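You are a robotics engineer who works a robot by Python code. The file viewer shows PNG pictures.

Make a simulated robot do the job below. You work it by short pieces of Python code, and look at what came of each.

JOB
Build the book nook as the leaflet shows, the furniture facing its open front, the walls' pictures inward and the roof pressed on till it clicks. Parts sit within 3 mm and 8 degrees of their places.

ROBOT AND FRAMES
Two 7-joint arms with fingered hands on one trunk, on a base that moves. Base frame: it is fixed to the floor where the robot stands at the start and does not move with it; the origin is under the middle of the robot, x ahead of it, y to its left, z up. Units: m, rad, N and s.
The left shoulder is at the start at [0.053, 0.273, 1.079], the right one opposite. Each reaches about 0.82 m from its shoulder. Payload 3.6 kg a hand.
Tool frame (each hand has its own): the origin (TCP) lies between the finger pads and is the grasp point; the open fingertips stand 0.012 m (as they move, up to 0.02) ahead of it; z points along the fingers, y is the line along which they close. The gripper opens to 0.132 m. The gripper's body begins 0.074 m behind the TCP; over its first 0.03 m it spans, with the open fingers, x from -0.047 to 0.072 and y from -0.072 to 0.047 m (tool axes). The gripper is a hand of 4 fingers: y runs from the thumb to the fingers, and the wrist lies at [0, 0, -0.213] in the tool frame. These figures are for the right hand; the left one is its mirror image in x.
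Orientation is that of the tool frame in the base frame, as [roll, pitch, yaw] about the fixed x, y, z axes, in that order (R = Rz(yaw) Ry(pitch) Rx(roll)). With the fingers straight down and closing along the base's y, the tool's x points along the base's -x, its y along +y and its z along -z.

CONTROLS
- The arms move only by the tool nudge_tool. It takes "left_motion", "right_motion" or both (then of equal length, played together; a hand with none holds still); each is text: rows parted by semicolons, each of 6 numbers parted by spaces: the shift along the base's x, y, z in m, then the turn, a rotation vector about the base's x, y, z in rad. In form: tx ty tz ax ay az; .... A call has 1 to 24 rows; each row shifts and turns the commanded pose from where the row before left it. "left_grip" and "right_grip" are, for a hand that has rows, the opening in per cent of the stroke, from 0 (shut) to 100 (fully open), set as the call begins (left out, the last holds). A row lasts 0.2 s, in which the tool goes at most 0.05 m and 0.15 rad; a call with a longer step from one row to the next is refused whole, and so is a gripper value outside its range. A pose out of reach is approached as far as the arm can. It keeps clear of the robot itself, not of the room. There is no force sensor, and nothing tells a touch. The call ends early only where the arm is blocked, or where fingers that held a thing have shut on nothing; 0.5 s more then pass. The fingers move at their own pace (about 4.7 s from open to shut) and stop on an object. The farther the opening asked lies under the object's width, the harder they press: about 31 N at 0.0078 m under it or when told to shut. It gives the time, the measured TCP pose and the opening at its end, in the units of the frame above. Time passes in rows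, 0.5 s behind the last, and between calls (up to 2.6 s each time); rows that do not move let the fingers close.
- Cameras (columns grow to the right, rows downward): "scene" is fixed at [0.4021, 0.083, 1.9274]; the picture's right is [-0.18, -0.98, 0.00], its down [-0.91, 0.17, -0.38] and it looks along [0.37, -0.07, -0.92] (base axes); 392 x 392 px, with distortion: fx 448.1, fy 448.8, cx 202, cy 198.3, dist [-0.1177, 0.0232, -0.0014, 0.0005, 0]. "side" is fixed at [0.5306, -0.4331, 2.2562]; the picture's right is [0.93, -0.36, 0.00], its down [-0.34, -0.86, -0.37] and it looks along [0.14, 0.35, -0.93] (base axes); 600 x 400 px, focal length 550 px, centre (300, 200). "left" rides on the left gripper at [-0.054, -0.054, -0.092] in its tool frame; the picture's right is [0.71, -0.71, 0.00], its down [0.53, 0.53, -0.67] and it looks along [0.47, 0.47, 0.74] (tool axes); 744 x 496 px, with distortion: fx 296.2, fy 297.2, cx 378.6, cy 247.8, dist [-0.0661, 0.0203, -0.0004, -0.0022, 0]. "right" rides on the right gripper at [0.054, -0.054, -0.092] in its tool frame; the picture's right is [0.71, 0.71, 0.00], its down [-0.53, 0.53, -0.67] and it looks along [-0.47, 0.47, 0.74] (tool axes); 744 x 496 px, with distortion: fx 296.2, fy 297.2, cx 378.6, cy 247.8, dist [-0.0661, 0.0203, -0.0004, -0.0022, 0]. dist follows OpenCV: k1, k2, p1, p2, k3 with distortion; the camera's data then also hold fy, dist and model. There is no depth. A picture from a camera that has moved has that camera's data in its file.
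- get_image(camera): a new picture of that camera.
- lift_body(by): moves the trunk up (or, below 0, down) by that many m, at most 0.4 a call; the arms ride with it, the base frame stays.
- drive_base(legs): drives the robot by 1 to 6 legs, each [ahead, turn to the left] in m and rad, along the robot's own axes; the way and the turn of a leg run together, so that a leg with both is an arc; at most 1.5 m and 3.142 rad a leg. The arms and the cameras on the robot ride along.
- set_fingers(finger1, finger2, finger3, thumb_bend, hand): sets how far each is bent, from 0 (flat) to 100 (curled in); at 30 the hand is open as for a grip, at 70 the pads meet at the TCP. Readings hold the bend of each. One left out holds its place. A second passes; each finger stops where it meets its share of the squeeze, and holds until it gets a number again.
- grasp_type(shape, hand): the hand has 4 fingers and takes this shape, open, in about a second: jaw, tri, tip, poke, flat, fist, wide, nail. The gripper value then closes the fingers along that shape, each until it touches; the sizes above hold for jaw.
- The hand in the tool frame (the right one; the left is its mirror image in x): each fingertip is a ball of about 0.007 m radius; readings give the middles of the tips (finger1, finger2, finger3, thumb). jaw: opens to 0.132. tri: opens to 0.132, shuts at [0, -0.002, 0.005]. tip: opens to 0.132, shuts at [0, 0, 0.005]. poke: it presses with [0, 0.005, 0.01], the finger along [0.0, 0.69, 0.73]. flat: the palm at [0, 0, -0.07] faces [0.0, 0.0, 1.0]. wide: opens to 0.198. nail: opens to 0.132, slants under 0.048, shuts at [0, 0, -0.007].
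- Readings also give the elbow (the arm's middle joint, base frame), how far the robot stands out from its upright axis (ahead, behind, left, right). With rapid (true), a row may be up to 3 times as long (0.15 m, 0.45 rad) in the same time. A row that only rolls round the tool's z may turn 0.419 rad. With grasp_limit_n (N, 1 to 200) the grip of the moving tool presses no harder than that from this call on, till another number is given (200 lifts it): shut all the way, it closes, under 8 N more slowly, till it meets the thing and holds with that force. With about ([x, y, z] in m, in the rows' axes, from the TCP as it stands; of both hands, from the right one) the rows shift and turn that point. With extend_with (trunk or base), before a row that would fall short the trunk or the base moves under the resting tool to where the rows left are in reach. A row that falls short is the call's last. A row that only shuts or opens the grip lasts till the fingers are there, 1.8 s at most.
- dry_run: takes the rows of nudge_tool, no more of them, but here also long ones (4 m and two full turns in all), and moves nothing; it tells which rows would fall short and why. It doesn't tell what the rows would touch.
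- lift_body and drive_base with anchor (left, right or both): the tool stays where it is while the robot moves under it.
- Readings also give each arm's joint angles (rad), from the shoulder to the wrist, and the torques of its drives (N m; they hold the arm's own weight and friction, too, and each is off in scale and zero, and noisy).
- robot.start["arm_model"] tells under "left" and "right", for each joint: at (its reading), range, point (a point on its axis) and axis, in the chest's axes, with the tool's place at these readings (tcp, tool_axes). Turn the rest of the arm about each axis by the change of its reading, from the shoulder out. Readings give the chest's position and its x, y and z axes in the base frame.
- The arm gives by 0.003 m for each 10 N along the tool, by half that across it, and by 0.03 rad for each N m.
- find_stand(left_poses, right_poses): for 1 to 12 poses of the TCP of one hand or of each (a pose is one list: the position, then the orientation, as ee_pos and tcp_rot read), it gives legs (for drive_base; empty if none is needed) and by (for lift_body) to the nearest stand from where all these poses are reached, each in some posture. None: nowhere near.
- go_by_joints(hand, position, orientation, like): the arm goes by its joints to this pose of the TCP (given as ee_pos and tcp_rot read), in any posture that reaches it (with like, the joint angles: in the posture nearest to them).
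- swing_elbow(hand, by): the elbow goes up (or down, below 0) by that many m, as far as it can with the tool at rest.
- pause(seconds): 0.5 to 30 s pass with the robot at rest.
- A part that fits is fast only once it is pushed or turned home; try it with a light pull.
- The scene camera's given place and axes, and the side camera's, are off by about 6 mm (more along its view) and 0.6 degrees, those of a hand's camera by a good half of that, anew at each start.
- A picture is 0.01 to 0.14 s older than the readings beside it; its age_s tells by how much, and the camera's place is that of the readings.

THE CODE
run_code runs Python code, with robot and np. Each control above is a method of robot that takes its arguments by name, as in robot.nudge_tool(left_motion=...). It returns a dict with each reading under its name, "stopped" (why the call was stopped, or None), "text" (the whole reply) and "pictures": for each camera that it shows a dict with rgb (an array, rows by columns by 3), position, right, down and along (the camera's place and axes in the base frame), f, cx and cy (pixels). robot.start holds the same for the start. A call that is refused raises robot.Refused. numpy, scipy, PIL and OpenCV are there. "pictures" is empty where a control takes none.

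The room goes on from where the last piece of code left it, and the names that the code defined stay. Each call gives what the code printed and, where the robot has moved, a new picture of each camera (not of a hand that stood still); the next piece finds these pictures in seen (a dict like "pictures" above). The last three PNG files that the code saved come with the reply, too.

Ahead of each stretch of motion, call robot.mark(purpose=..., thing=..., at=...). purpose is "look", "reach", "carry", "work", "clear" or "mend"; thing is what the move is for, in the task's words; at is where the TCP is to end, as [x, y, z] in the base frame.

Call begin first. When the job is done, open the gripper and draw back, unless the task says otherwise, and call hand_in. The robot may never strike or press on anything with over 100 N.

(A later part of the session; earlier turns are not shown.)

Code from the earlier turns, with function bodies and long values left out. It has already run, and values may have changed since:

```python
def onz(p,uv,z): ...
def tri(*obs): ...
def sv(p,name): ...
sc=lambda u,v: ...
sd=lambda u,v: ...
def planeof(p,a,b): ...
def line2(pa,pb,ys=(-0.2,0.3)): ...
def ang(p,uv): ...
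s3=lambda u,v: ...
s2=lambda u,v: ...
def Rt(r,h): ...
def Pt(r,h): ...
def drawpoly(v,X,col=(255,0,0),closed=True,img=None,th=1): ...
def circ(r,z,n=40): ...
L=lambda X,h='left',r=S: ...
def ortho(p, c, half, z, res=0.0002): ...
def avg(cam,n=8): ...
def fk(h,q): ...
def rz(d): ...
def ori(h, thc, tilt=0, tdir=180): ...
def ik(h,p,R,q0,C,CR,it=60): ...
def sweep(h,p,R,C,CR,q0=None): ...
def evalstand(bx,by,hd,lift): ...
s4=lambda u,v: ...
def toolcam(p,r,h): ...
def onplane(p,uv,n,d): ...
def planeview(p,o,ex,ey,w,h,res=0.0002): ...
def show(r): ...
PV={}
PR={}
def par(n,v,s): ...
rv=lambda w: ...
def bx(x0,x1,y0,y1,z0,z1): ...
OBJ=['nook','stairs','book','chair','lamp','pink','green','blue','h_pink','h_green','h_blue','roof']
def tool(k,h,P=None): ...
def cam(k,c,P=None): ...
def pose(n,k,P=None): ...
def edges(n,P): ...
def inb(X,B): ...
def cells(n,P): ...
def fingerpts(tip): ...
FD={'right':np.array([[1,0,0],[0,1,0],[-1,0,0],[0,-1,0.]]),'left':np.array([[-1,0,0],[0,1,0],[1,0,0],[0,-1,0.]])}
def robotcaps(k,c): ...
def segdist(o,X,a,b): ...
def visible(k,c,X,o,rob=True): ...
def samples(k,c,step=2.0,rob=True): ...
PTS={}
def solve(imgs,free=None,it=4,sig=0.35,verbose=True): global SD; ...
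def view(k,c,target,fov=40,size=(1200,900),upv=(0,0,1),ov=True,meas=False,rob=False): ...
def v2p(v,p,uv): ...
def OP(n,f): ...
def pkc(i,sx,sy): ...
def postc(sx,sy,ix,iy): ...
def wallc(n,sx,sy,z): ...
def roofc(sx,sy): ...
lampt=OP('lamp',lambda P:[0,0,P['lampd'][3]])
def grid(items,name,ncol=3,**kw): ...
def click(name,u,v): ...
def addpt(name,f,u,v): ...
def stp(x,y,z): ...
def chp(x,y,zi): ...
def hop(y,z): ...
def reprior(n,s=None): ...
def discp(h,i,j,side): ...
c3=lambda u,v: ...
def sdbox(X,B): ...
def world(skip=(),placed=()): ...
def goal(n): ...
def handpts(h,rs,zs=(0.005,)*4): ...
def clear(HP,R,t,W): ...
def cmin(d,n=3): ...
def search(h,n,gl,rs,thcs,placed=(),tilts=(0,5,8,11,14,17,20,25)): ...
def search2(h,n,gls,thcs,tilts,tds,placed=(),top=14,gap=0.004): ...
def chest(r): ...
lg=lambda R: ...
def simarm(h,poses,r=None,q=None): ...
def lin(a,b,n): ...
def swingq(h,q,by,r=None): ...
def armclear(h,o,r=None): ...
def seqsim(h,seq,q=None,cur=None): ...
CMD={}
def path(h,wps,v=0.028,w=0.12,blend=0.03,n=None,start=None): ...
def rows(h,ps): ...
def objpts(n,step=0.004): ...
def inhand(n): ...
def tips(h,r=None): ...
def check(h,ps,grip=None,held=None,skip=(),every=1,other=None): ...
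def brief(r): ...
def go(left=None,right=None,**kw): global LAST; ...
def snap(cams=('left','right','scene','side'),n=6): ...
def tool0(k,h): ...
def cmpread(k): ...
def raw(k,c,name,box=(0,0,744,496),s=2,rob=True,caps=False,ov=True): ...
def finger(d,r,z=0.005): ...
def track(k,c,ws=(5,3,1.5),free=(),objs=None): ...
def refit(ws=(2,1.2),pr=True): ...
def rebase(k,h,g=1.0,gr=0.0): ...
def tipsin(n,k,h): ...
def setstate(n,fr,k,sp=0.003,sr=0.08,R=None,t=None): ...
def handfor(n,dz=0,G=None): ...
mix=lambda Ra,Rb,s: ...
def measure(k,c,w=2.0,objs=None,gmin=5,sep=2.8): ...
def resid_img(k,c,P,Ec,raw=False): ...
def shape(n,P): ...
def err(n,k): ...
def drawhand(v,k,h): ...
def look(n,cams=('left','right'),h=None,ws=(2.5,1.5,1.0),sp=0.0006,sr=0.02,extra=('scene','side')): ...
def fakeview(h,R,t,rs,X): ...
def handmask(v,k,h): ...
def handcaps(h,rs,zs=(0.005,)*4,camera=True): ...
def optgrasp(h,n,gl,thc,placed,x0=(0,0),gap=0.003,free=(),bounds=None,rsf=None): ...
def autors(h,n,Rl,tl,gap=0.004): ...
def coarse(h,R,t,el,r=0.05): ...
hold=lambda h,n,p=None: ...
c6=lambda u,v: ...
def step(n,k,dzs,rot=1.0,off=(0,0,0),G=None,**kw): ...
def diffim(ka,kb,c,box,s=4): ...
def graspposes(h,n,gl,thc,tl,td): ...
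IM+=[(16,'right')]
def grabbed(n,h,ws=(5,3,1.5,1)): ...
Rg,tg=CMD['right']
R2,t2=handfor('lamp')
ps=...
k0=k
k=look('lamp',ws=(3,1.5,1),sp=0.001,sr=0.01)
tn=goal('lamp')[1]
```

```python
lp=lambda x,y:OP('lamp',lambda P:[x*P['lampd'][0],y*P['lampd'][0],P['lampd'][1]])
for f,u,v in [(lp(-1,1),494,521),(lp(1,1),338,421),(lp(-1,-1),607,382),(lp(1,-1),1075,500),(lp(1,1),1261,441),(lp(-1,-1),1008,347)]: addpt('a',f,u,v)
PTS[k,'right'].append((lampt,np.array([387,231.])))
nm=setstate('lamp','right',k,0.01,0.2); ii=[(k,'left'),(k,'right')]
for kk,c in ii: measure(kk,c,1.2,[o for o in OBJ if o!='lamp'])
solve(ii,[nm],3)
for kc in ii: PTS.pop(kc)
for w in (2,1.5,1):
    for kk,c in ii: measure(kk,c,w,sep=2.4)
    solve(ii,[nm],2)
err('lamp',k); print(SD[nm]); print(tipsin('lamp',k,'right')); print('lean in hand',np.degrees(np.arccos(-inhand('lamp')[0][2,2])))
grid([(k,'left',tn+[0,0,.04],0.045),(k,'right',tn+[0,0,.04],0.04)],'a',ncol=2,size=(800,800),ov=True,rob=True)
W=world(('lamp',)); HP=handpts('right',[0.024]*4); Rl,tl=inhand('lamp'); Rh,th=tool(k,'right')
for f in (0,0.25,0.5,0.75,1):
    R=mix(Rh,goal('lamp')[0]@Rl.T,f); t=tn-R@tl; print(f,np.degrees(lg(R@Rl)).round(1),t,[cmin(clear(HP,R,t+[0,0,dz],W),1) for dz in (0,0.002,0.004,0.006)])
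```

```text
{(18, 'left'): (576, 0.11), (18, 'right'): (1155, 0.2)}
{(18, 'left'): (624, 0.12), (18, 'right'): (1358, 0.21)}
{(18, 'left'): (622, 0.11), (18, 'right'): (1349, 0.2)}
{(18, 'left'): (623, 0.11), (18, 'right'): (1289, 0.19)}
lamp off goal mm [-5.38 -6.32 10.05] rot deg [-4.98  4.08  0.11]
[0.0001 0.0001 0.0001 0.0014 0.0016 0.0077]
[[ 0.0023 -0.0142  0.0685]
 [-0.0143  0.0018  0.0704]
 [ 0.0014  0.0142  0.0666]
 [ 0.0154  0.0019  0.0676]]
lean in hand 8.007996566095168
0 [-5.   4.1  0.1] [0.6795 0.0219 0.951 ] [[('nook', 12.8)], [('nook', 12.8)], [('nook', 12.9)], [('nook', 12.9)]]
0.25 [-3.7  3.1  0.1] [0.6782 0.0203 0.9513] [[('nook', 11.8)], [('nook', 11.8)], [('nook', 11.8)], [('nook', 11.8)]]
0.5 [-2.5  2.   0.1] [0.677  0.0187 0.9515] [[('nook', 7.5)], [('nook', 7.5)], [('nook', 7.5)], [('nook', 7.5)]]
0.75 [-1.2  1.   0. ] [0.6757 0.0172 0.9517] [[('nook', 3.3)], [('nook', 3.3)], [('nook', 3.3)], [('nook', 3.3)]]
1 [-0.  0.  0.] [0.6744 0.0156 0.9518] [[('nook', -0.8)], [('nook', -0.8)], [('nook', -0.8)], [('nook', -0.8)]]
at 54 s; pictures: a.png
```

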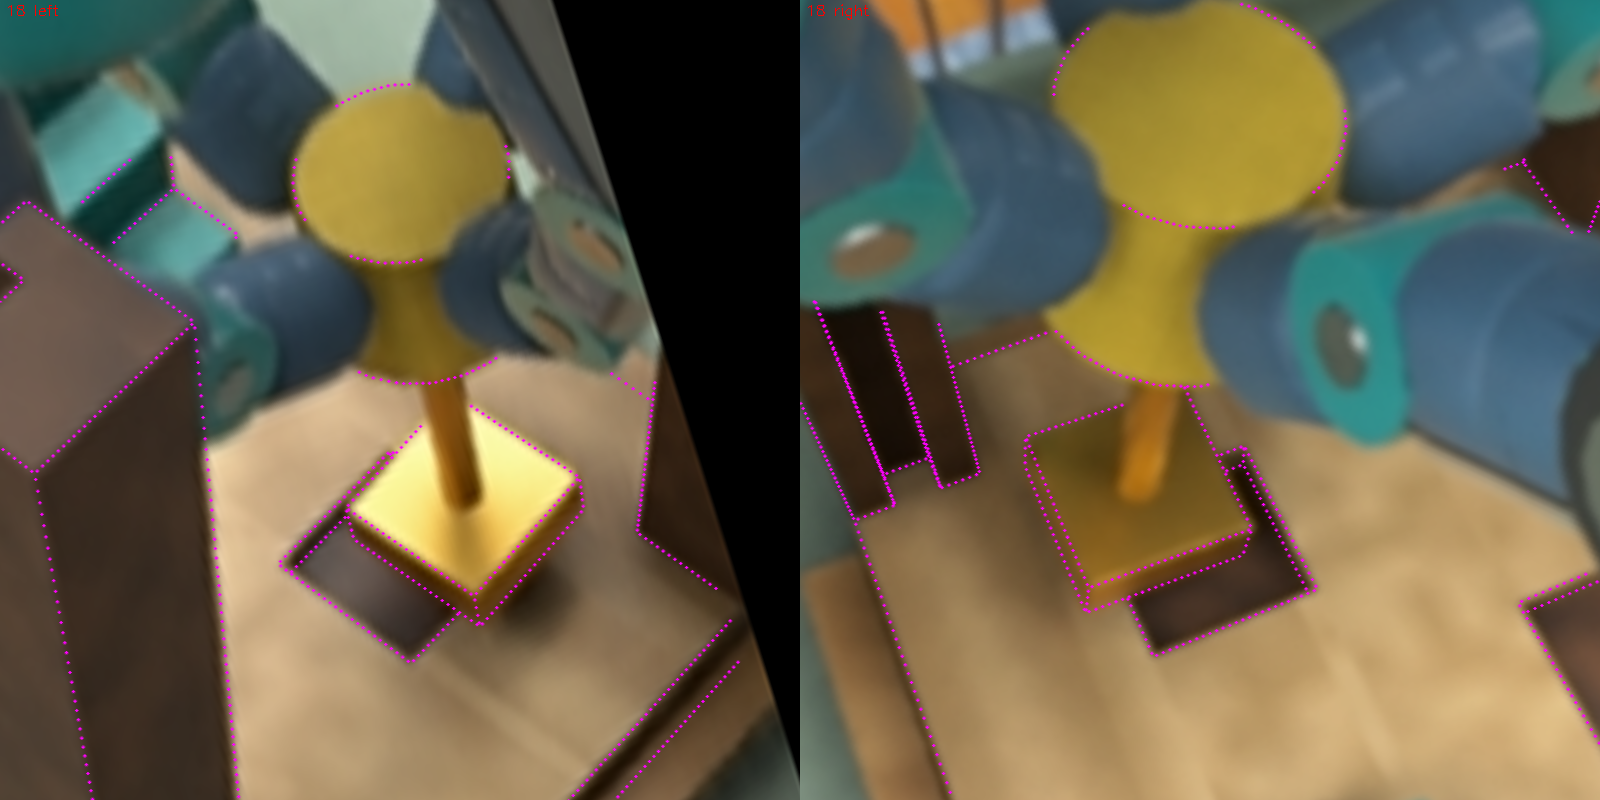

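```python
k0=k; k=look('lamp',ws=(3,1.5,1),sp=0.001,sr=0.02,extra=())
sv(diffim(k0,k,'right',(310,120,450,280),5),'b.png')
```

```text
shot 19
{(19, 'left'): (622, 0.12), (19, 'right'): (1285, 0.2)}
moved in right [-0.01  0.   -0.02] [-0.02 -0.02  0.09] sd [0.07 0.06 0.08 1.23 1.33 7.16]
lamp off goal mm [-5.39 -6.31 10.06] rot deg [-4.98  4.08  0.01]
at 54 s; pictures: b.png
```

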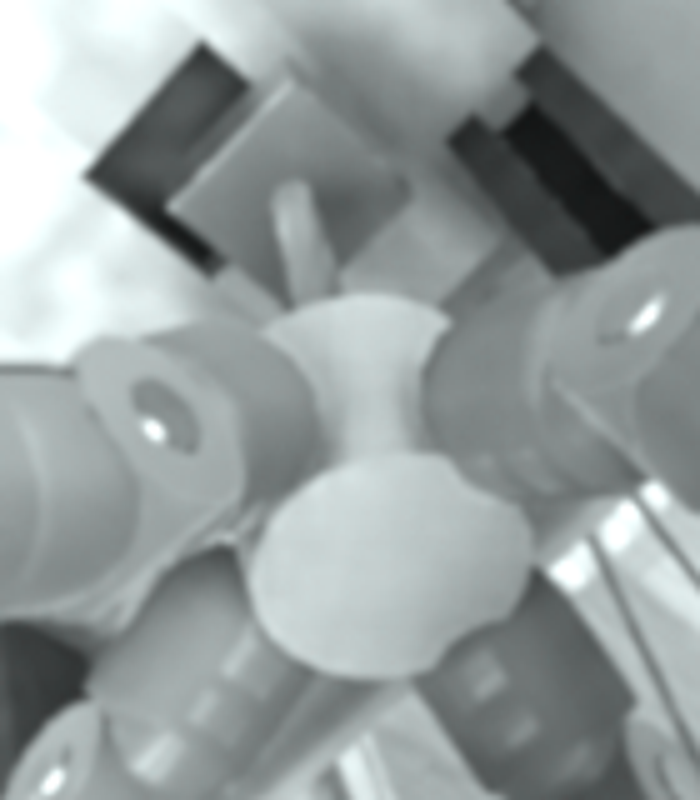

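```python
rebase(k,'right',1,1); Rl,tl=inhand('lamp'); R=mix(CMD['right'][0],goal('lamp')[0]@Rl.T,0.55); t=tn-R@tl+[0,0,0.0075]
go(right=lin(CMD['right'],(R,t),2),grasp_limit_n=9)
k0=k; k=look('lamp',ws=(4,3,1.5,1),sp=0.002,sr=0.03,extra=()); print(tipsin('lamp',k,'right'))
grid([(k,'left',tn+[0,0,.03],0.04),(k,'right',tn+[0,0,.03],0.04)],'a',ncol=2,size=(800,800),ov=True,rob=True); sv(diffim(k0,k,'right',(310,120,450,280),5),'b.png')
```

```text
rebase right [-0.4  0.2 -0.4] [-0.0007 -0.0042 -0.0004]
t 54.9 stopped: None chest z 1.2
left pos [0.6206, 0.2103, 1.1544] err mm [ 0.6  0.3 -0.6] rot [-0.004  0.002 -0.003] w 0.0271 bend [56.0, 56.0, 56.0, 56.0] tips r [0.0287 0.0299 0.03   0.0295] z [0.0052 0.006  0.0048 0.0047] el [0.5329, 0.3603, 1.4457]
right pos [0.677, 0.0189, 0.959] err mm [ 0.3  0.5 -0. ] rot [0.002 0.005 0.002] w 0.0211 bend [64.0, 64.0, 65.0, 64.0] tips r [0.0173 0.017  0.0152 0.0148] z [0.0049 0.0039 0.0048 0.0045] el [0.6841, -0.229, 1.2529]
{"right joints allow a turn about the tool's z of": [1.222, -4.538]}
shot 20
{(20, 'left'): (628, 0.11), (20, 'right'): (1260, 0.19)}
moved in right [1.84 1.02 0.79] [-1.06  1.91 -0.4 ] sd [0.06 0.06 0.07 1.1  1.14 7.04]
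lamp off goal mm [-1.   -2.24  7.08] rot deg [-4.25  2.99  0.61]
[[ 0.0015 -0.0161  0.069 ]
 [-0.0157  0.001   0.0701]
 [ 0.0006  0.0164  0.0668]
 [ 0.0159  0.0021  0.067 ]]
at 55 s; pictures: scene, right, side, a.png, b.png
```

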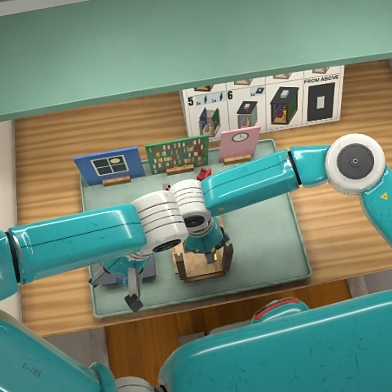

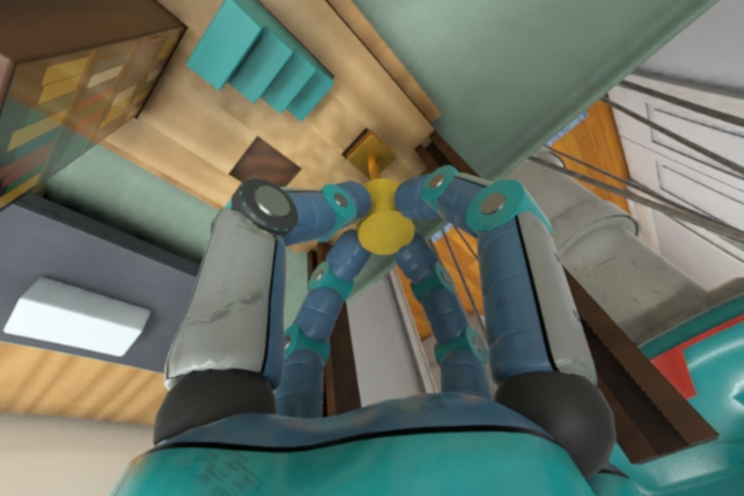

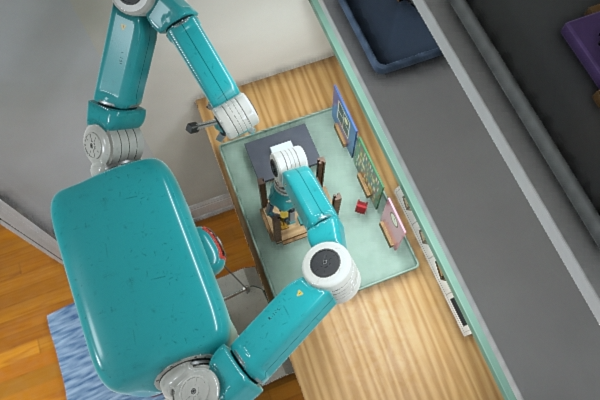

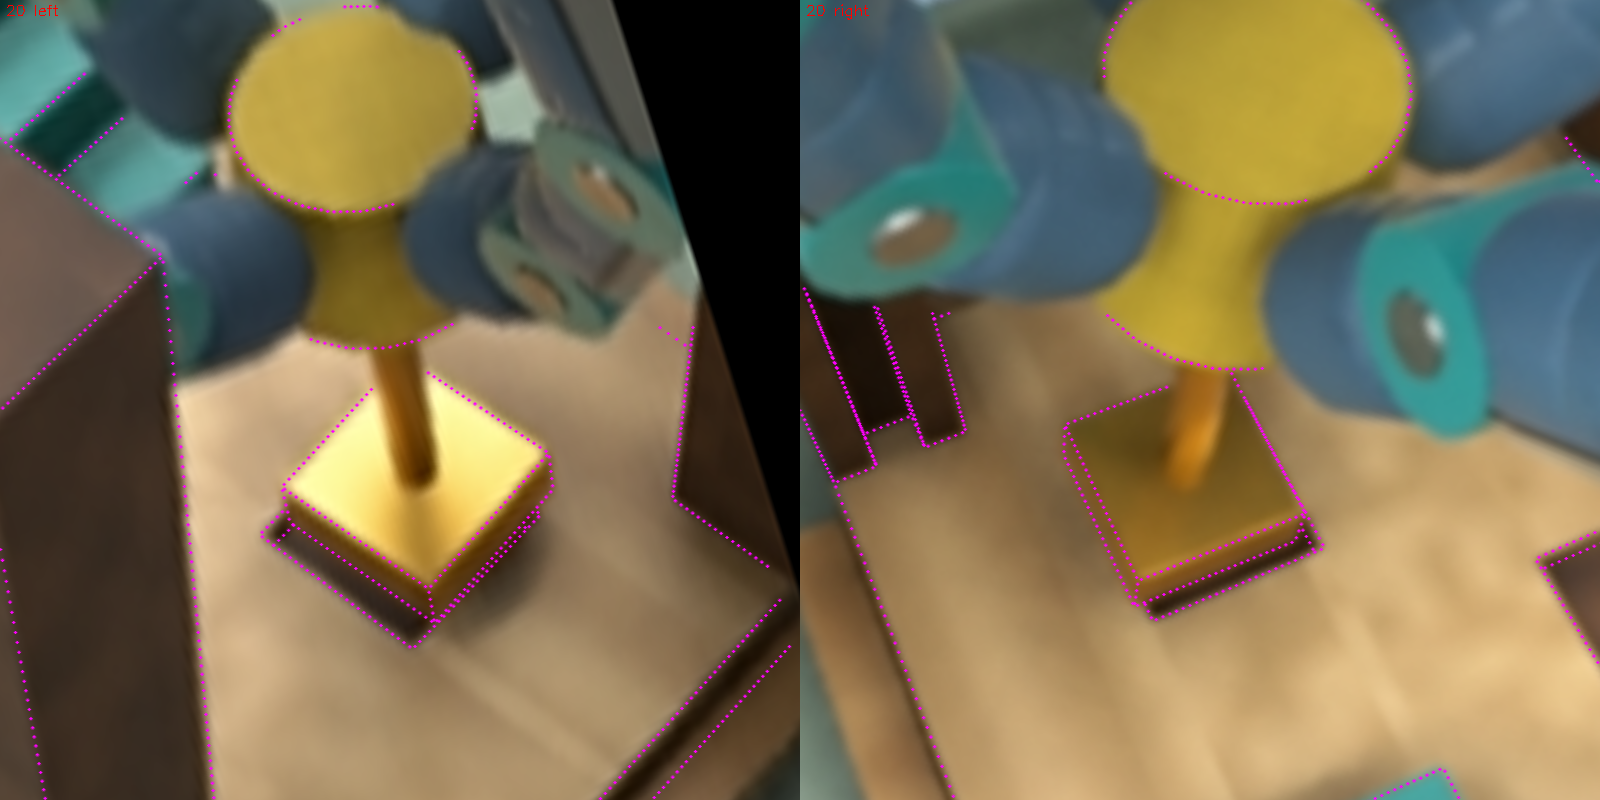

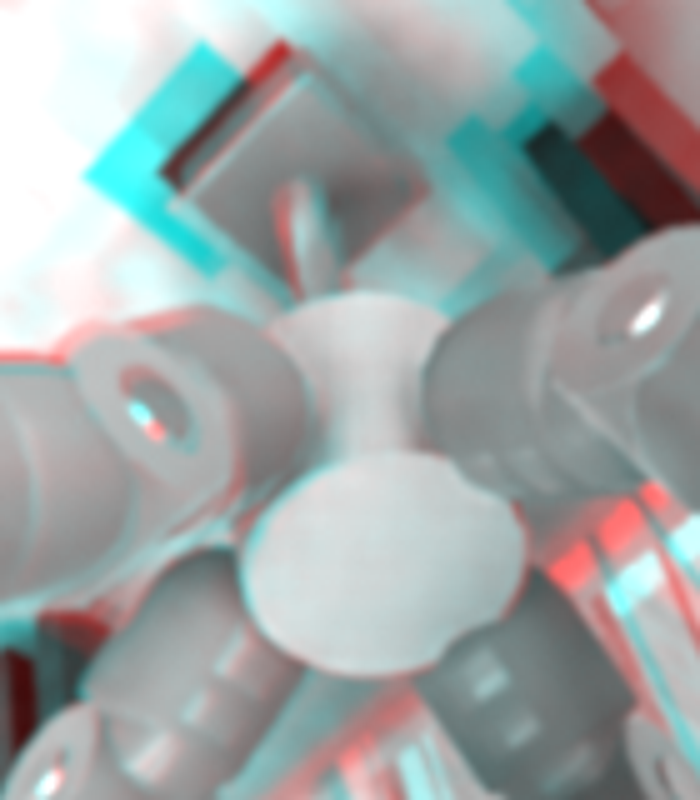

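```python
rebase(k,'right',1,1); Rl,tl=inhand('lamp'); R=CMD['right'][0]; t=tn-R@tl
go(right=[(R,t+np.array(o)/1000) for o in ((-0.3,-0.4,5.9),(0.2,0.3,5.0),(0.3,0.4,3.5))])
k0=k; k=look('lamp',ws=(3,1.5,1),sp=0.001,sr=0.02,extra=()); print(tipsin('lamp',k,'right'))
grid([(k,'left',tn+[0,0,.01],0.025),(k,'right',tn+[0,0,.01],0.025)],'a',ncol=2,size=(700,700),ov=True,rob=True); sv(diffim(k0,k,'right',(310,120,450,280),5),'b.png')
```

```text
rebase right [ 0.1 -0.1 -0.1] [-0.0021  0.0013  0.0023]
t 56.0 stopped: None chest z 1.2
left pos [0.6206, 0.2102, 1.1544] err mm [ 0.6  0.2 -0.6] rot [-0.004  0.002 -0.003] w 0.0271 bend [56.0, 56.0, 56.0, 56.0] tips r [0.0287 0.0299 0.03   0.0295] z [0.0052 0.006  0.0048 0.0047] el [0.5329, 0.3603, 1.4457]
right pos [0.6788, 0.0213, 0.9563] err mm [0.7 0.3 0.9] rot [ 0.     0.004 -0.   ] w 0.0217 bend [65.0, 65.0, 65.0, 64.0] tips r [0.0169 0.0159 0.0154 0.0148] z [0.0044 0.0033 0.0039 0.0045] el [0.6857, -0.2233, 1.2502]
{"right joints allow a turn about the tool's z of": [1.047, -4.538]}
shot 21
{(21, 'left'): (604, 0.11), (21, 'right'): (1243, 0.22)}
moved in right [ 0.66  1.33 -0.31] [-1.25  0.71 -0.26] sd [0.07 0.07 0.07 1.2  1.17 8.04]
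lamp off goal mm [-0.45 -0.47  5.21] rot deg [-4.8   4.44  0.78]
[[ 0.001  -0.0158  0.0689]
 [-0.0149  0.0012  0.0698]
 [ 0.0005  0.0164  0.0675]
 [ 0.0157  0.0018  0.067 ]]
at 56 s; pictures: scene, right, side, a.png, b.png
```

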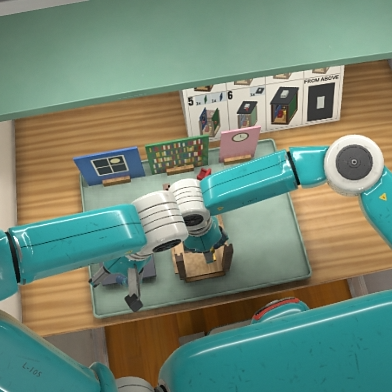

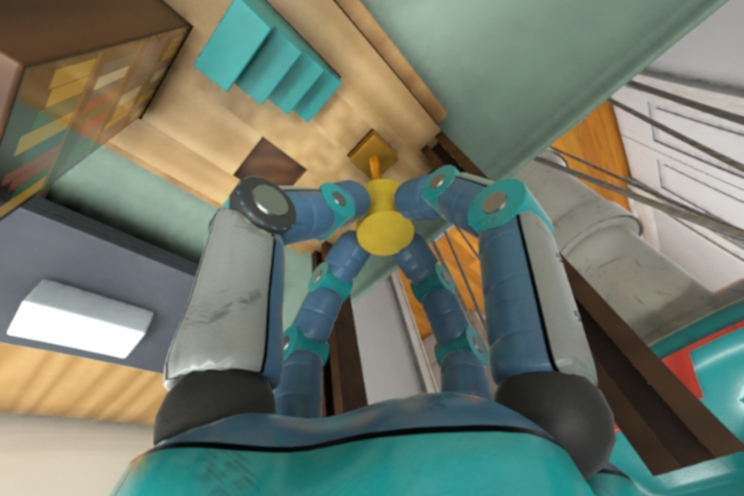

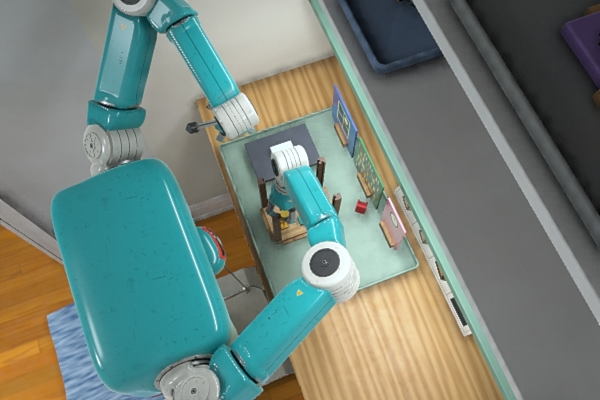

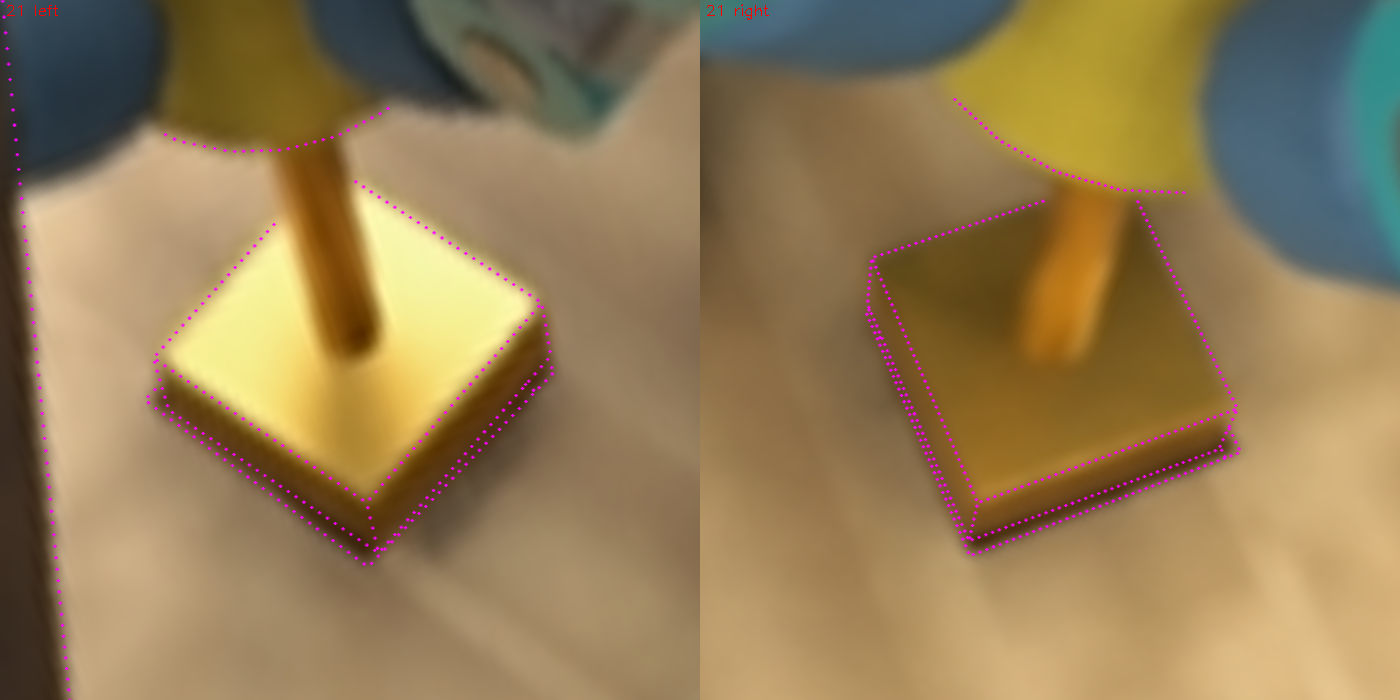

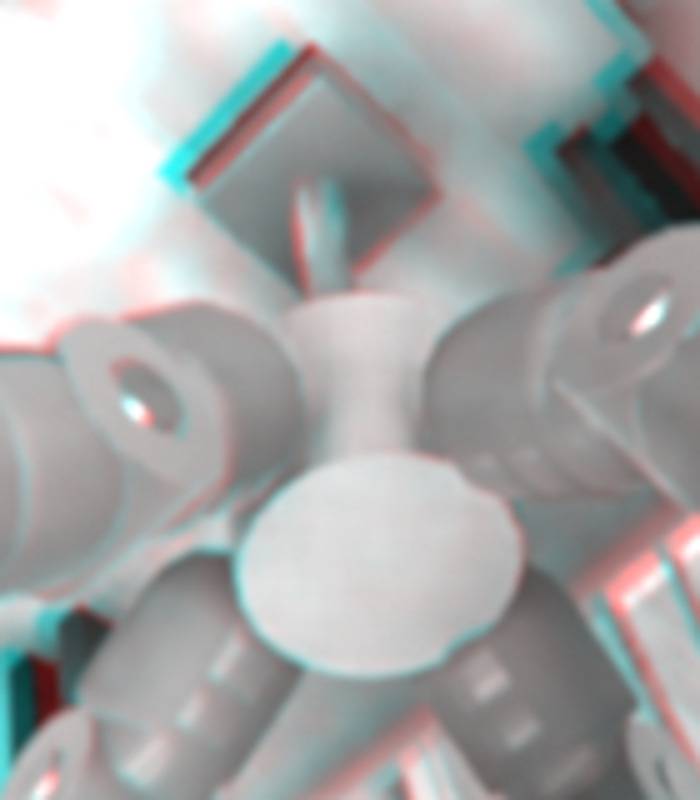

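```python
rebase(k,'right',0,0); Rl,tl=inhand('lamp'); R,t=CMD['right']; print((t+R@tl-tn)*1000)
Rf=goal('lamp')[0]@Rl.T; ps=[]
for f,o in ((0,(0.2,0.3,5.5)),(0.1,(0.6,0.6,5.0)),(0.2,(0.7,0.7,3.6)),(0.3,(0.6,0.6,2.2))):
    Rr=mix(R,Rf,f); ps.append((Rr,tn-Rr@tl+np.array(o)/1000))
check('right',ps,skip=('lamp',))
go(right=ps)
k0=k; k=look('lamp',ws=(3,1.5,1),sp=0.001,sr=0.02,extra=()); print(tipsin('lamp',k,'right')); rebase(k,'right',0,0)
grid([(k,'left',tn+[0,0,.01],0.025),(k,'right',tn+[0,0,.01],0.025)],'a',ncol=2,size=(700,700),ov=True,rob=True)
```

```text
rebase right [ 0.7 -0.4  1.1] [ 0.0027  0.0032 -0.0006]
[-0.9557 -0.2258  4.0677]
0 [0.679 0.021 0.957] el [ 0.681 -0.223  1.25 ] [('nook', 10.8), ('book', 38.9), ('stairs', 40.3)] 
1 [0.679 0.021 0.956] el [ 0.682 -0.225  1.251] [('nook', 9.5), ('book', 39.2), ('stairs', 40.4)] 
2 [0.679 0.021 0.955] el [ 0.683 -0.227  1.252] [('nook', 7.9), ('book', 39.8), ('stairs', 40.0)] 
3 [0.678 0.02  0.954] el [ 0.684 -0.23   1.252] [('nook', 6.1), ('stairs', 39.8), ('book', 40.6)] 
q [ 1.79  0.09 -1.6   1.36 -1.25  1.36  1.57] q7 range 1.53 1.57 q6 max 1.4 q3 min -1.6
t 57.3 stopped: None chest z 1.2
left pos [0.6201, 0.2107, 1.1543] err mm [ 0.1  0.7 -0.7] rot [-0.004  0.002 -0.003] w 0.0271 bend [56.0, 56.0, 56.0, 56.0] tips r [0.0287 0.0299 0.03   0.0295] z [0.0052 0.006  0.0048 0.0047] el [0.5329, 0.3603, 1.4457]
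right pos [0.6768, 0.0204, 0.9555] err mm [-1.3  0.5  1.7] rot [ 0.002  0.003 -0.006] w 0.0211 bend [65.0, 65.0, 65.0, 64.0] tips r [0.0155 0.0167 0.0151 0.0148] z [0.0038 0.0037 0.0057 0.0045] el [0.6845, -0.2334, 1.2546]
{"right joints allow a turn about the tool's z of": [1.396, -4.538]}
shot 22
{(22, 'left'): (616, 0.11), (22, 'right'): (1220, 0.21)}
moved in right [ 2.2  -0.13  0.12] [ 0.26  1.86 -0.03] sd [0.07 0.07 0.07 1.12 1.16 7.85]
lamp off goal mm [ 0.69 -0.74  4.48] rot deg [-5.13  2.88  0.47]
[[ 0.0018 -0.0145  0.0689]
 [-0.0155  0.0015  0.0696]
 [ 0.0004  0.0161  0.0663]
 [ 0.0159  0.0018  0.067 ]]
rebase right [0.2 0.6 2.2] [ 0.0032  0.0029 -0.0054]
at 57 s; pictures: scene, side, a.png
```

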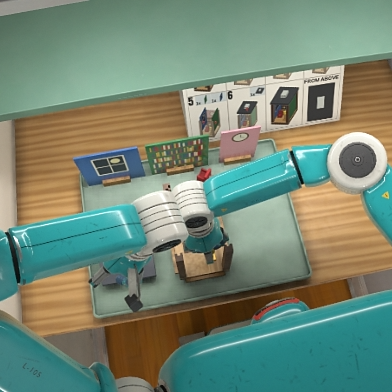

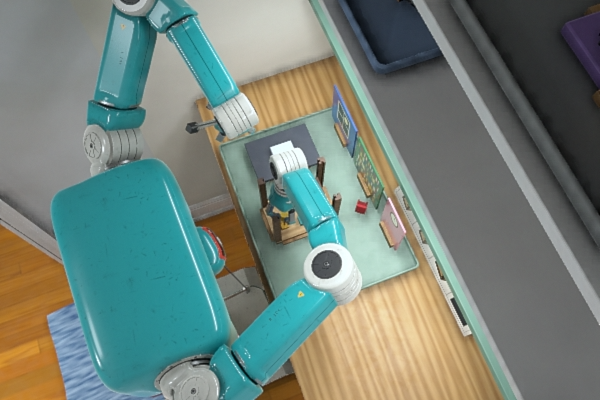

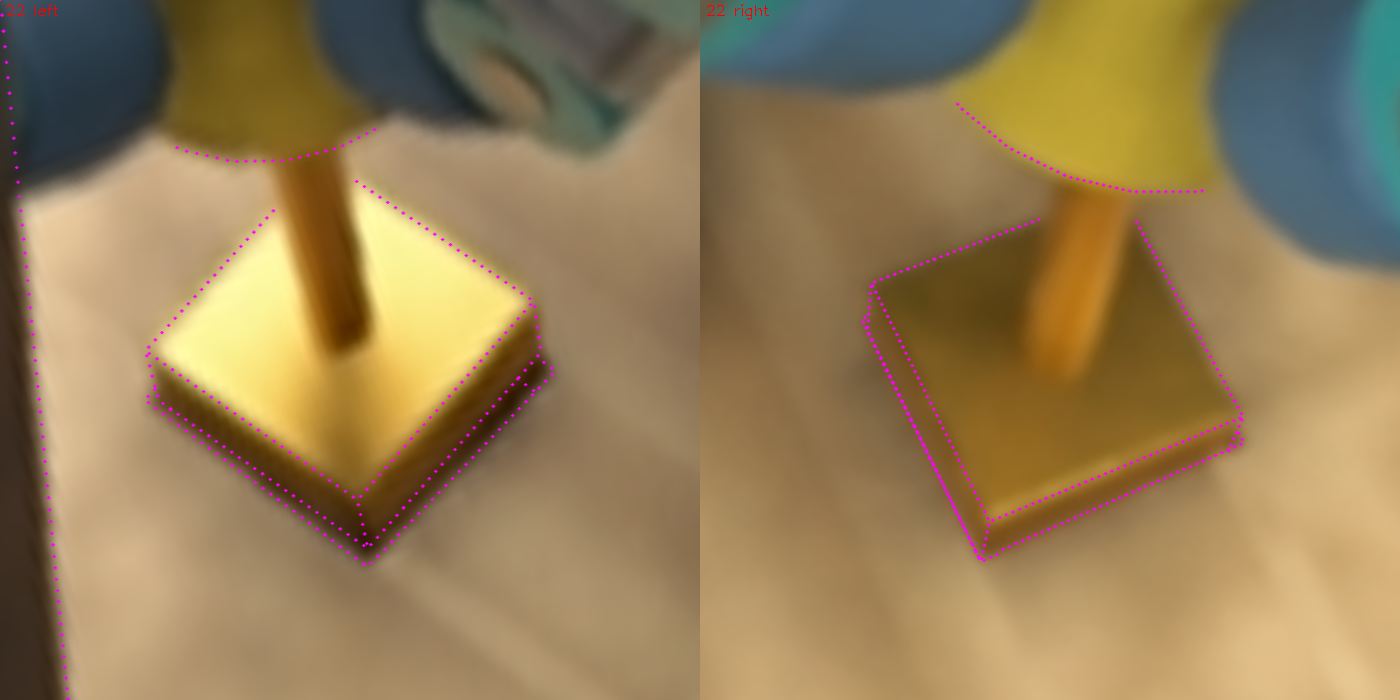

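```python
Rl,tl=inhand('lamp'); R,t=CMD['right']; print((t+R@tl-tn)*1000, np.degrees(lg(R@Rl)))
ps=[(R,tn-R@tl+np.array(o)/1000) for o in ((0.4,-0.6,5.3),(0.3,0.7,5.2))]
go(right=ps)
k0=k; k=look('lamp',ws=(3,1.5,1),sp=0.001,sr=0.02,extra=()); print(tipsin('lamp',k,'right')); rebase(k,'right',0,0)
grid([(k,'left',tn+[0,0,.01],0.025),(k,'right',tn+[0,0,.01],0.025)],'a',ncol=2,size=(600,600),ov=True,rob=True)
```

```text
[ 0.7688 -1.5931  2.3302] [-5.3213  2.7043  0.7703]
t 58.2 stopped: None chest z 1.2
left pos [0.6204, 0.2106, 1.1543] err mm [ 0.4  0.6 -0.7] rot [-0.004  0.002 -0.003] w 0.0271 bend [56.0, 56.0, 56.0, 56.0] tips r [0.0287 0.0299 0.03   0.0295] z [0.0052 0.006  0.0048 0.0047] el [0.5329, 0.3603, 1.4457]
right pos [0.6758, 0.0217, 0.9562] err mm [-1.8 -0.5 -0.5] rot [ 0.     0.004 -0.004] w 0.0205 bend [65.0, 64.0, 65.0, 64.0] tips r [0.0169 0.0167 0.0151 0.0156] z [0.0039 0.0037 0.0057 0.0049] el [0.6823, -0.2288, 1.254]
{"right joints allow a turn about the tool's z of": [1.396, -4.538]}
shot 23
{(23, 'left'): (617, 0.13), (23, 'right'): (1190, 0.2)}
moved in right [ 0.53 -0.03  0.59] [-0.02  0.5  -0.4 ] sd [0.07 0.06 0.07 0.95 1.2  7.64]
lamp off goal mm [0.4  0.26 3.96] rot deg [-5.65  2.91  0.96]
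[[ 0.0013 -0.0159  0.0693]
 [-0.0155  0.0016  0.0702]
 [ 0.0004  0.0161  0.067 ]
 [ 0.0167  0.0011  0.0672]]
rebase right [ 0.3 -0.  -0.7] [ 0.0024  0.0027 -0.0044]
at 58 s; pictures: scene, side, a.png
```

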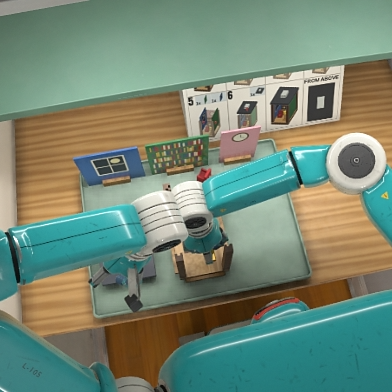

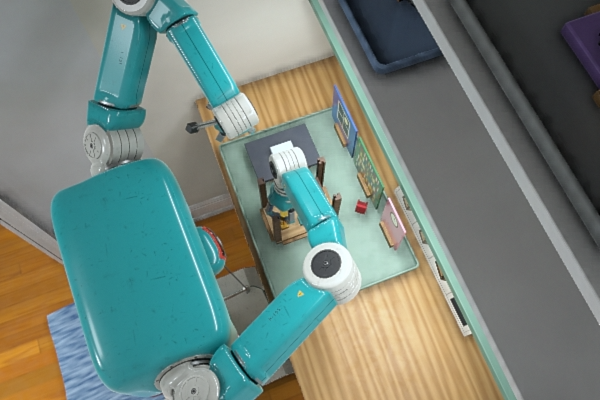

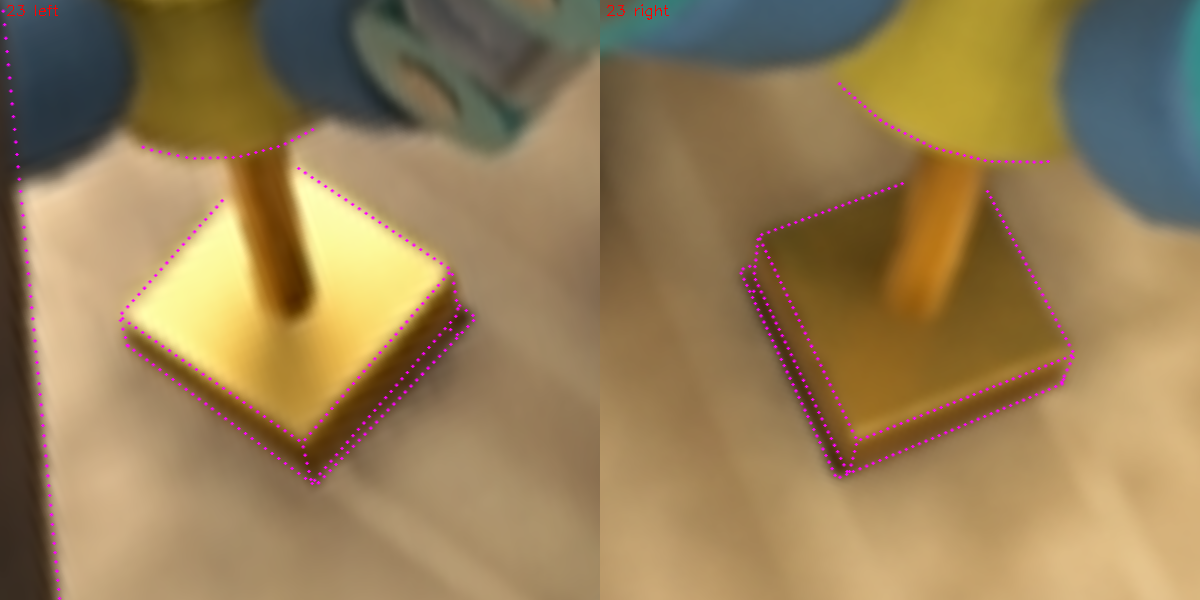

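```python
Rl,tl=inhand('lamp'); R,t=CMD['right']; print((t+R@tl-tn)*1000); ps=[]
for a,o in ((0,(0.3,0.25,3.0)),(0.6,(0.1,0.1,1.7)),(1.3,(0,-0.3,0.7))):
    Rr=rv([np.radians(a),0,0])@R; ps.append((Rr,tn-Rr@tl+np.array(o)/1000))
check('right',ps,skip=('lamp',))
go(right=ps)
k0=k; k=look('lamp',ws=(3,1.5,1),sp=0.001,sr=0.02,extra=()); print(tipsin('lamp',k,'right')); rebase(k,'right',0,0)
grid([(k,'left',tn+[0,0,.01],0.025),(k,'right',tn+[0,0,.01],0.025)],'a',ncol=2,size=(600,600),ov=True,rob=True)
```

```text
[0.2854 0.1042 4.6776]
0 [0.678 0.022 0.955] el [ 0.683 -0.228  1.253] [('nook', 7.7), ('stairs', 40.6), ('book', 40.8)] 
1 [0.677 0.021 0.954] el [ 0.684 -0.231  1.252] [('nook', 6.4), ('stairs', 39.9), ('book', 41.0)] 
2 [0.677 0.02  0.953] el [ 0.686 -0.234  1.252] [('nook', 4.3), ('stairs', 39.3), ('book', 41.1)] 
q [ 1.78  0.1  -1.6   1.39 -1.26  1.33  1.57] q7 range 1.57 1.57 q6 max 1.36 q3 min -1.6
t 59.3 stopped: None chest z 1.2
left pos [0.6203, 0.2106, 1.1542] err mm [ 0.3  0.6 -0.8] rot [-0.004  0.002 -0.003] w 0.0271 bend [56.0, 56.0, 56.0, 56.0] tips r [0.0287 0.0299 0.03   0.0295] z [0.0052 0.006  0.0048 0.0047] el [0.5329, 0.3603, 1.4457]
right pos [0.6767, 0.0194, 0.9533] err mm [-0.7 -0.7  0.4] rot [-0.001  0.001 -0.004] w 0.0206 bend [65.0, 64.0, 65.0, 64.0] tips r [0.0169 0.0167 0.0151 0.0156] z [0.0039 0.0037 0.0057 0.0049] el [0.6885, -0.2349, 1.2533]
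{"right joints allow a turn about the tool's z of": [1.396, -4.538]}
shot 24
{(24, 'left'): (627, 0.12), (24, 'right'): (1121, 0.19)}
moved in right [-0.11 -0.06 -0.06] [ 0.14 -0.04 -0.23] sd [0.07 0.07 0.07 1.08 1.19 8.09]
lamp off goal mm [ 0.36 -0.01  1.33] rot deg [-4.41  2.6   1.26]
[[ 0.0013 -0.016   0.0693]
 [-0.0154  0.0016  0.0702]
 [ 0.0006  0.016   0.0669]
 [ 0.0168  0.001   0.0671]]
rebase right [0.3 0.1 0.6] [ 0.0003 -0.0004 -0.0038]
at 59 s; pictures: scene, side, a.png
```

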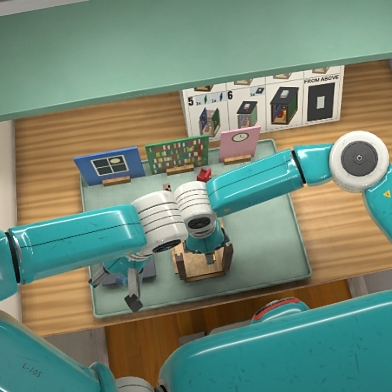

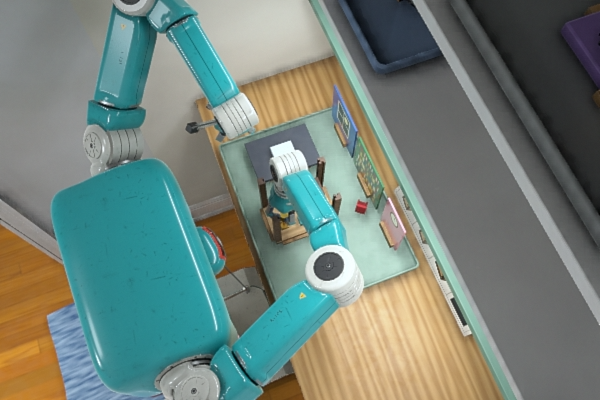

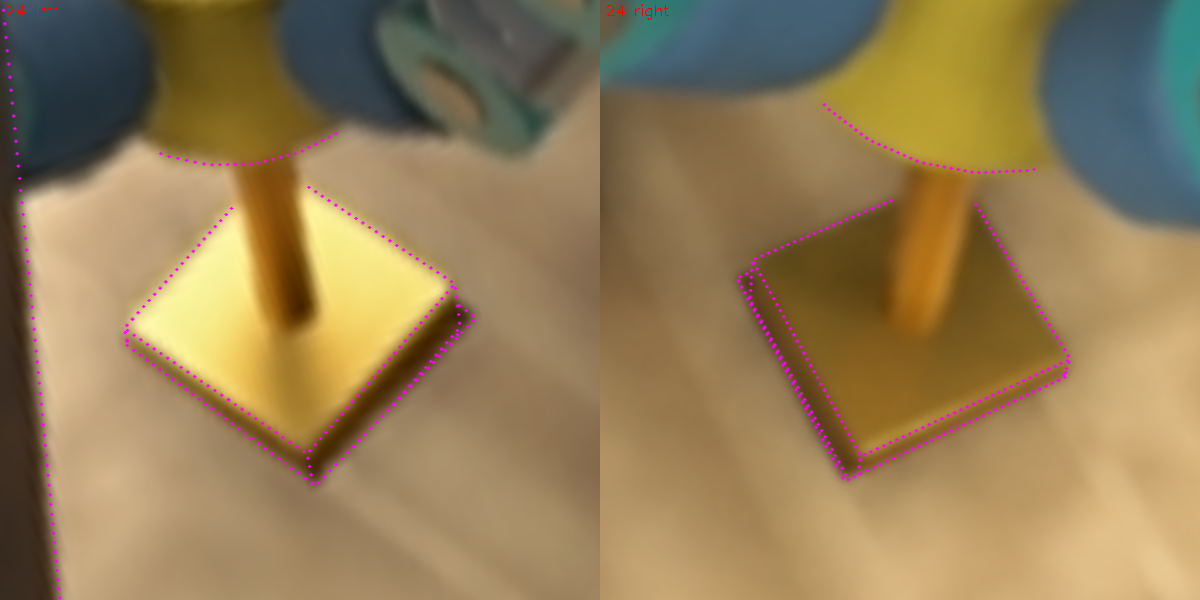

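```python
robot.mark(purpose="clear",thing="lamp",at=[0.70,0.0,1.04])
setstate('lamp','world',k)
LAST=robot.set_fingers(finger1=57,finger3=59,finger2=58,thumb_bend=59,hand='right'); brief(LAST)
setstate('lamp','world',k,R=goal('lamp')[0],t=tn)
k=look('lamp',ws=(3,1.5,1),sp=0.001,sr=0.03,extra=()); rebase(k,'right',1,0.5)
grid([(k,'left',tn+[0,0,.03],0.04),(k,'right',tn+[0,0,.03],0.04)],'a',ncol=2,size=(600,600),ov=True,rob=True)
th=np.degrees(PV['chair'][2]); W=world(('chair',))
for dth in (0,-3):
  for td in (th-90,th-98,th-106):
    for tl in (6,8,10,12):
        Rg,tg,R2,t2=graspposes('right','chair',[0.0107,0,0.0375],th+45-360+dth,tl,td)
        HP=handpts('right',[0.0135,0.0245,0.0135,0.0245]); HQ=handpts('right',[0.0115,0.0245,0.0135,0.0245])
        print(dth,round(td),tl,cmin(clear(HP,Rg,tg,W)),cmin(clear(HP,Rg,tg+[0,0,0.03],W),1),cmin(clear(HQ,R2,t2,W)))
print(FD['right']@R2.T)
```

```text
t 60.6 stopped: None chest z 1.2
left pos [0.6203, 0.2105, 1.1543] err mm [ 0.3  0.5 -0.7] rot [-0.004  0.002 -0.003] w 0.0271 bend [56.0, 56.0, 56.0, 56.0] tips r [0.0287 0.0299 0.03   0.0295] z [0.0052 0.006  0.0048 0.0047] el [0.5329, 0.3603, 1.4457]
right pos [0.6768, 0.0194, 0.9532] err mm [-0.6 -0.7  0.3] rot [-0.001  0.001 -0.004] w 0.0225 bend [57.0, 58.0, 59.0, 59.0] tips r [0.0291 0.0274 0.0245 0.0245] z [0.0052 0.0047 0.0049 0.0043] el [0.6885, -0.2349, 1.2533]
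shot 25
{(25, 'left'): (621, 0.13), (25, 'right'): (1088, 0.19)}
moved in world [0.22 0.3  0.21] [ 0.04 -0.07 -0.51] sd [0.08 0.08 0.07 1.17 1.25 9.49]
lamp off goal mm [0.22 0.3  0.21] rot deg [ 0.04 -0.07 -0.51]
rebase right [0.4 0.3 0.5] [-0.0005 -0.0005 -0.0044]
0 141 6 [('green', 1.6), ('pink', 6.0), ('nook', 15.2)] [('green', 0.7)] [('nook', 3.9), ('book', 5.5), ('stairs', 5.6)]
0 141 8 [('green', 3.9), ('pink', 7.4), ('nook', 12.2)] [('green', 3.0)] [('nook', 1.3), ('stairs', 4.7), ('book', 5.5)]
0 141 10 [('green', 6.2), ('pink', 8.9), ('nook', 9.3)] [('green', 5.4)] [('nook', -0.8), ('stairs', 3.9), ('book', 5.5)]
0 141 12 [('nook', 6.4), ('green', 8.5), ('pink', 10.5)] [('nook', 6.4)] [('nook', -1.8), ('stairs', 3.1), ('book', 5.5)]
0 133 6 [('green', 0.7), ('pink', 6.2), ('nook', 16.3)] [('green', -0.1)] [('nook', 5.1), ('stairs', 5.6), ('book', 6.1)]
0 133 8 [('green', 2.8), ('pink', 7.7), ('nook', 13.7)] [('green', 1.9)] [('nook', 3.1), ('stairs', 4.8), ('book', 6.3)]
0 133 10 [('green', 4.8), ('pink', 9.2), ('nook', 11.1)] [('green', 3.9)] [('nook', 1.8), ('stairs', 4.0), ('book', 6.4)]
0 133 12 [('green', 6.8), ('nook', 8.9), ('pink', 10.8)] [('green', 6.0)] [('nook', 1.5), ('stairs', 3.2), ('book', 6.6)]
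0 125 6 [('green', -0.2), ('pink', 6.4), ('nook', 17.5)] [('green', -1.1)] [('stairs', 5.7), ('nook', 6.5), ('book', 6.6)]
0 125 8 [('green', 1.5), ('pink', 7.9), ('nook', 15.3)] [('green', 0.6)] [('stairs', 4.9), ('nook', 5.1), ('book', 7.0)]
0 125 10 [('green', 3.2), ('pink', 9.4), ('nook', 13.3)] [('green', 2.3)] [('stairs', 4.1), ('nook', 4.5), ('book', 7.4)]
0 125 12 [('green', 4.9), ('pink', 11.0), ('nook', 11.9)] [('green', 4.0)] [('stairs', 3.4), ('nook', 4.8), ('book', 7.7)]
-3 141 6 [('green', 1.5), ('pink', 5.4), ('nook', 15.1)] [('green', 0.7)] [('nook', -0.6), ('book', 5.6), ('stairs', 6.3)]
-3 141 8 [('green', 3.8), ('pink', 6.8), ('nook', 12.1)] [('green', 3.0)] [('nook', -3.1), ('stairs', 5.5), ('book', 5.6)]
-3 141 10 [('green', 6.2), ('pink', 8.4), ('nook', 9.2)] [('green', 5.3)] [('nook', -4.7), ('stairs', 4.7), ('book', 5.6)]
-3 141 12 [('nook', 6.7), ('green', 8.5), ('pink', 10.0)] [('nook', 6.7)] [('nook', -5.0), ('stairs', 4.0), ('book', 5.6)]
-3 133 6 [('green', 0.7), ('pink', 5.4), ('nook', 16.2)] [('green', -0.2)] [('nook', 0.6), ('book', 6.1), ('stairs', 6.3)]
-3 133 8 [('green', 2.7), ('pink', 7.0), ('nook', 13.6)] [('green', 1.8)] [('nook', -1.2), ('stairs', 5.5), ('book', 6.3)]
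-3 133 10 [('green', 4.7), ('pink', 8.5), ('nook', 11.3)] [('green', 3.9)] [('nook', -2.0), ('stairs', 4.8), ('book', 6.5)]
-3 133 12 [('green', 6.8), ('nook', 9.2), ('pink', 10.1)] [('green', 5.9)] [('nook', -1.7), ('stairs', 4.1), ('book', 6.7)]
-3 125 6 [('green', -0.3), ('pink', 5.5), ('nook', 17.5)] [('green', -1.1)] [('nook', 2.0), ('stairs', 6.4), ('book', 6.7)]
-3 125 8 [('green', 1.4), ('pink', 7.0), ('nook', 15.3)] [('green', 0.6)] [('nook', 0.9), ('stairs', 5.6), ('book', 7.0)]
-3 125 10 [('green', 3.1), ('pink', 8.6), ('nook', 13.6)] [('green', 2.3)] [('nook', 0.7), ('stairs', 4.9), ('book', 7.4)]
-3 125 12 [('green', 4.8), ('pink', 10.2), ('nook', 11.7)] [('green', 4.0)] [('nook', 1.6), ('stairs', 4.3), ('book', 7.8)]
[[ 0.9973 -0.057   0.0468]
 [-0.0464 -0.9782 -0.2026]
 [-0.9973  0.057  -0.0468]
 [ 0.0464  0.9782  0.2026]]
at 61 s; pictures: scene, side, a.png
```

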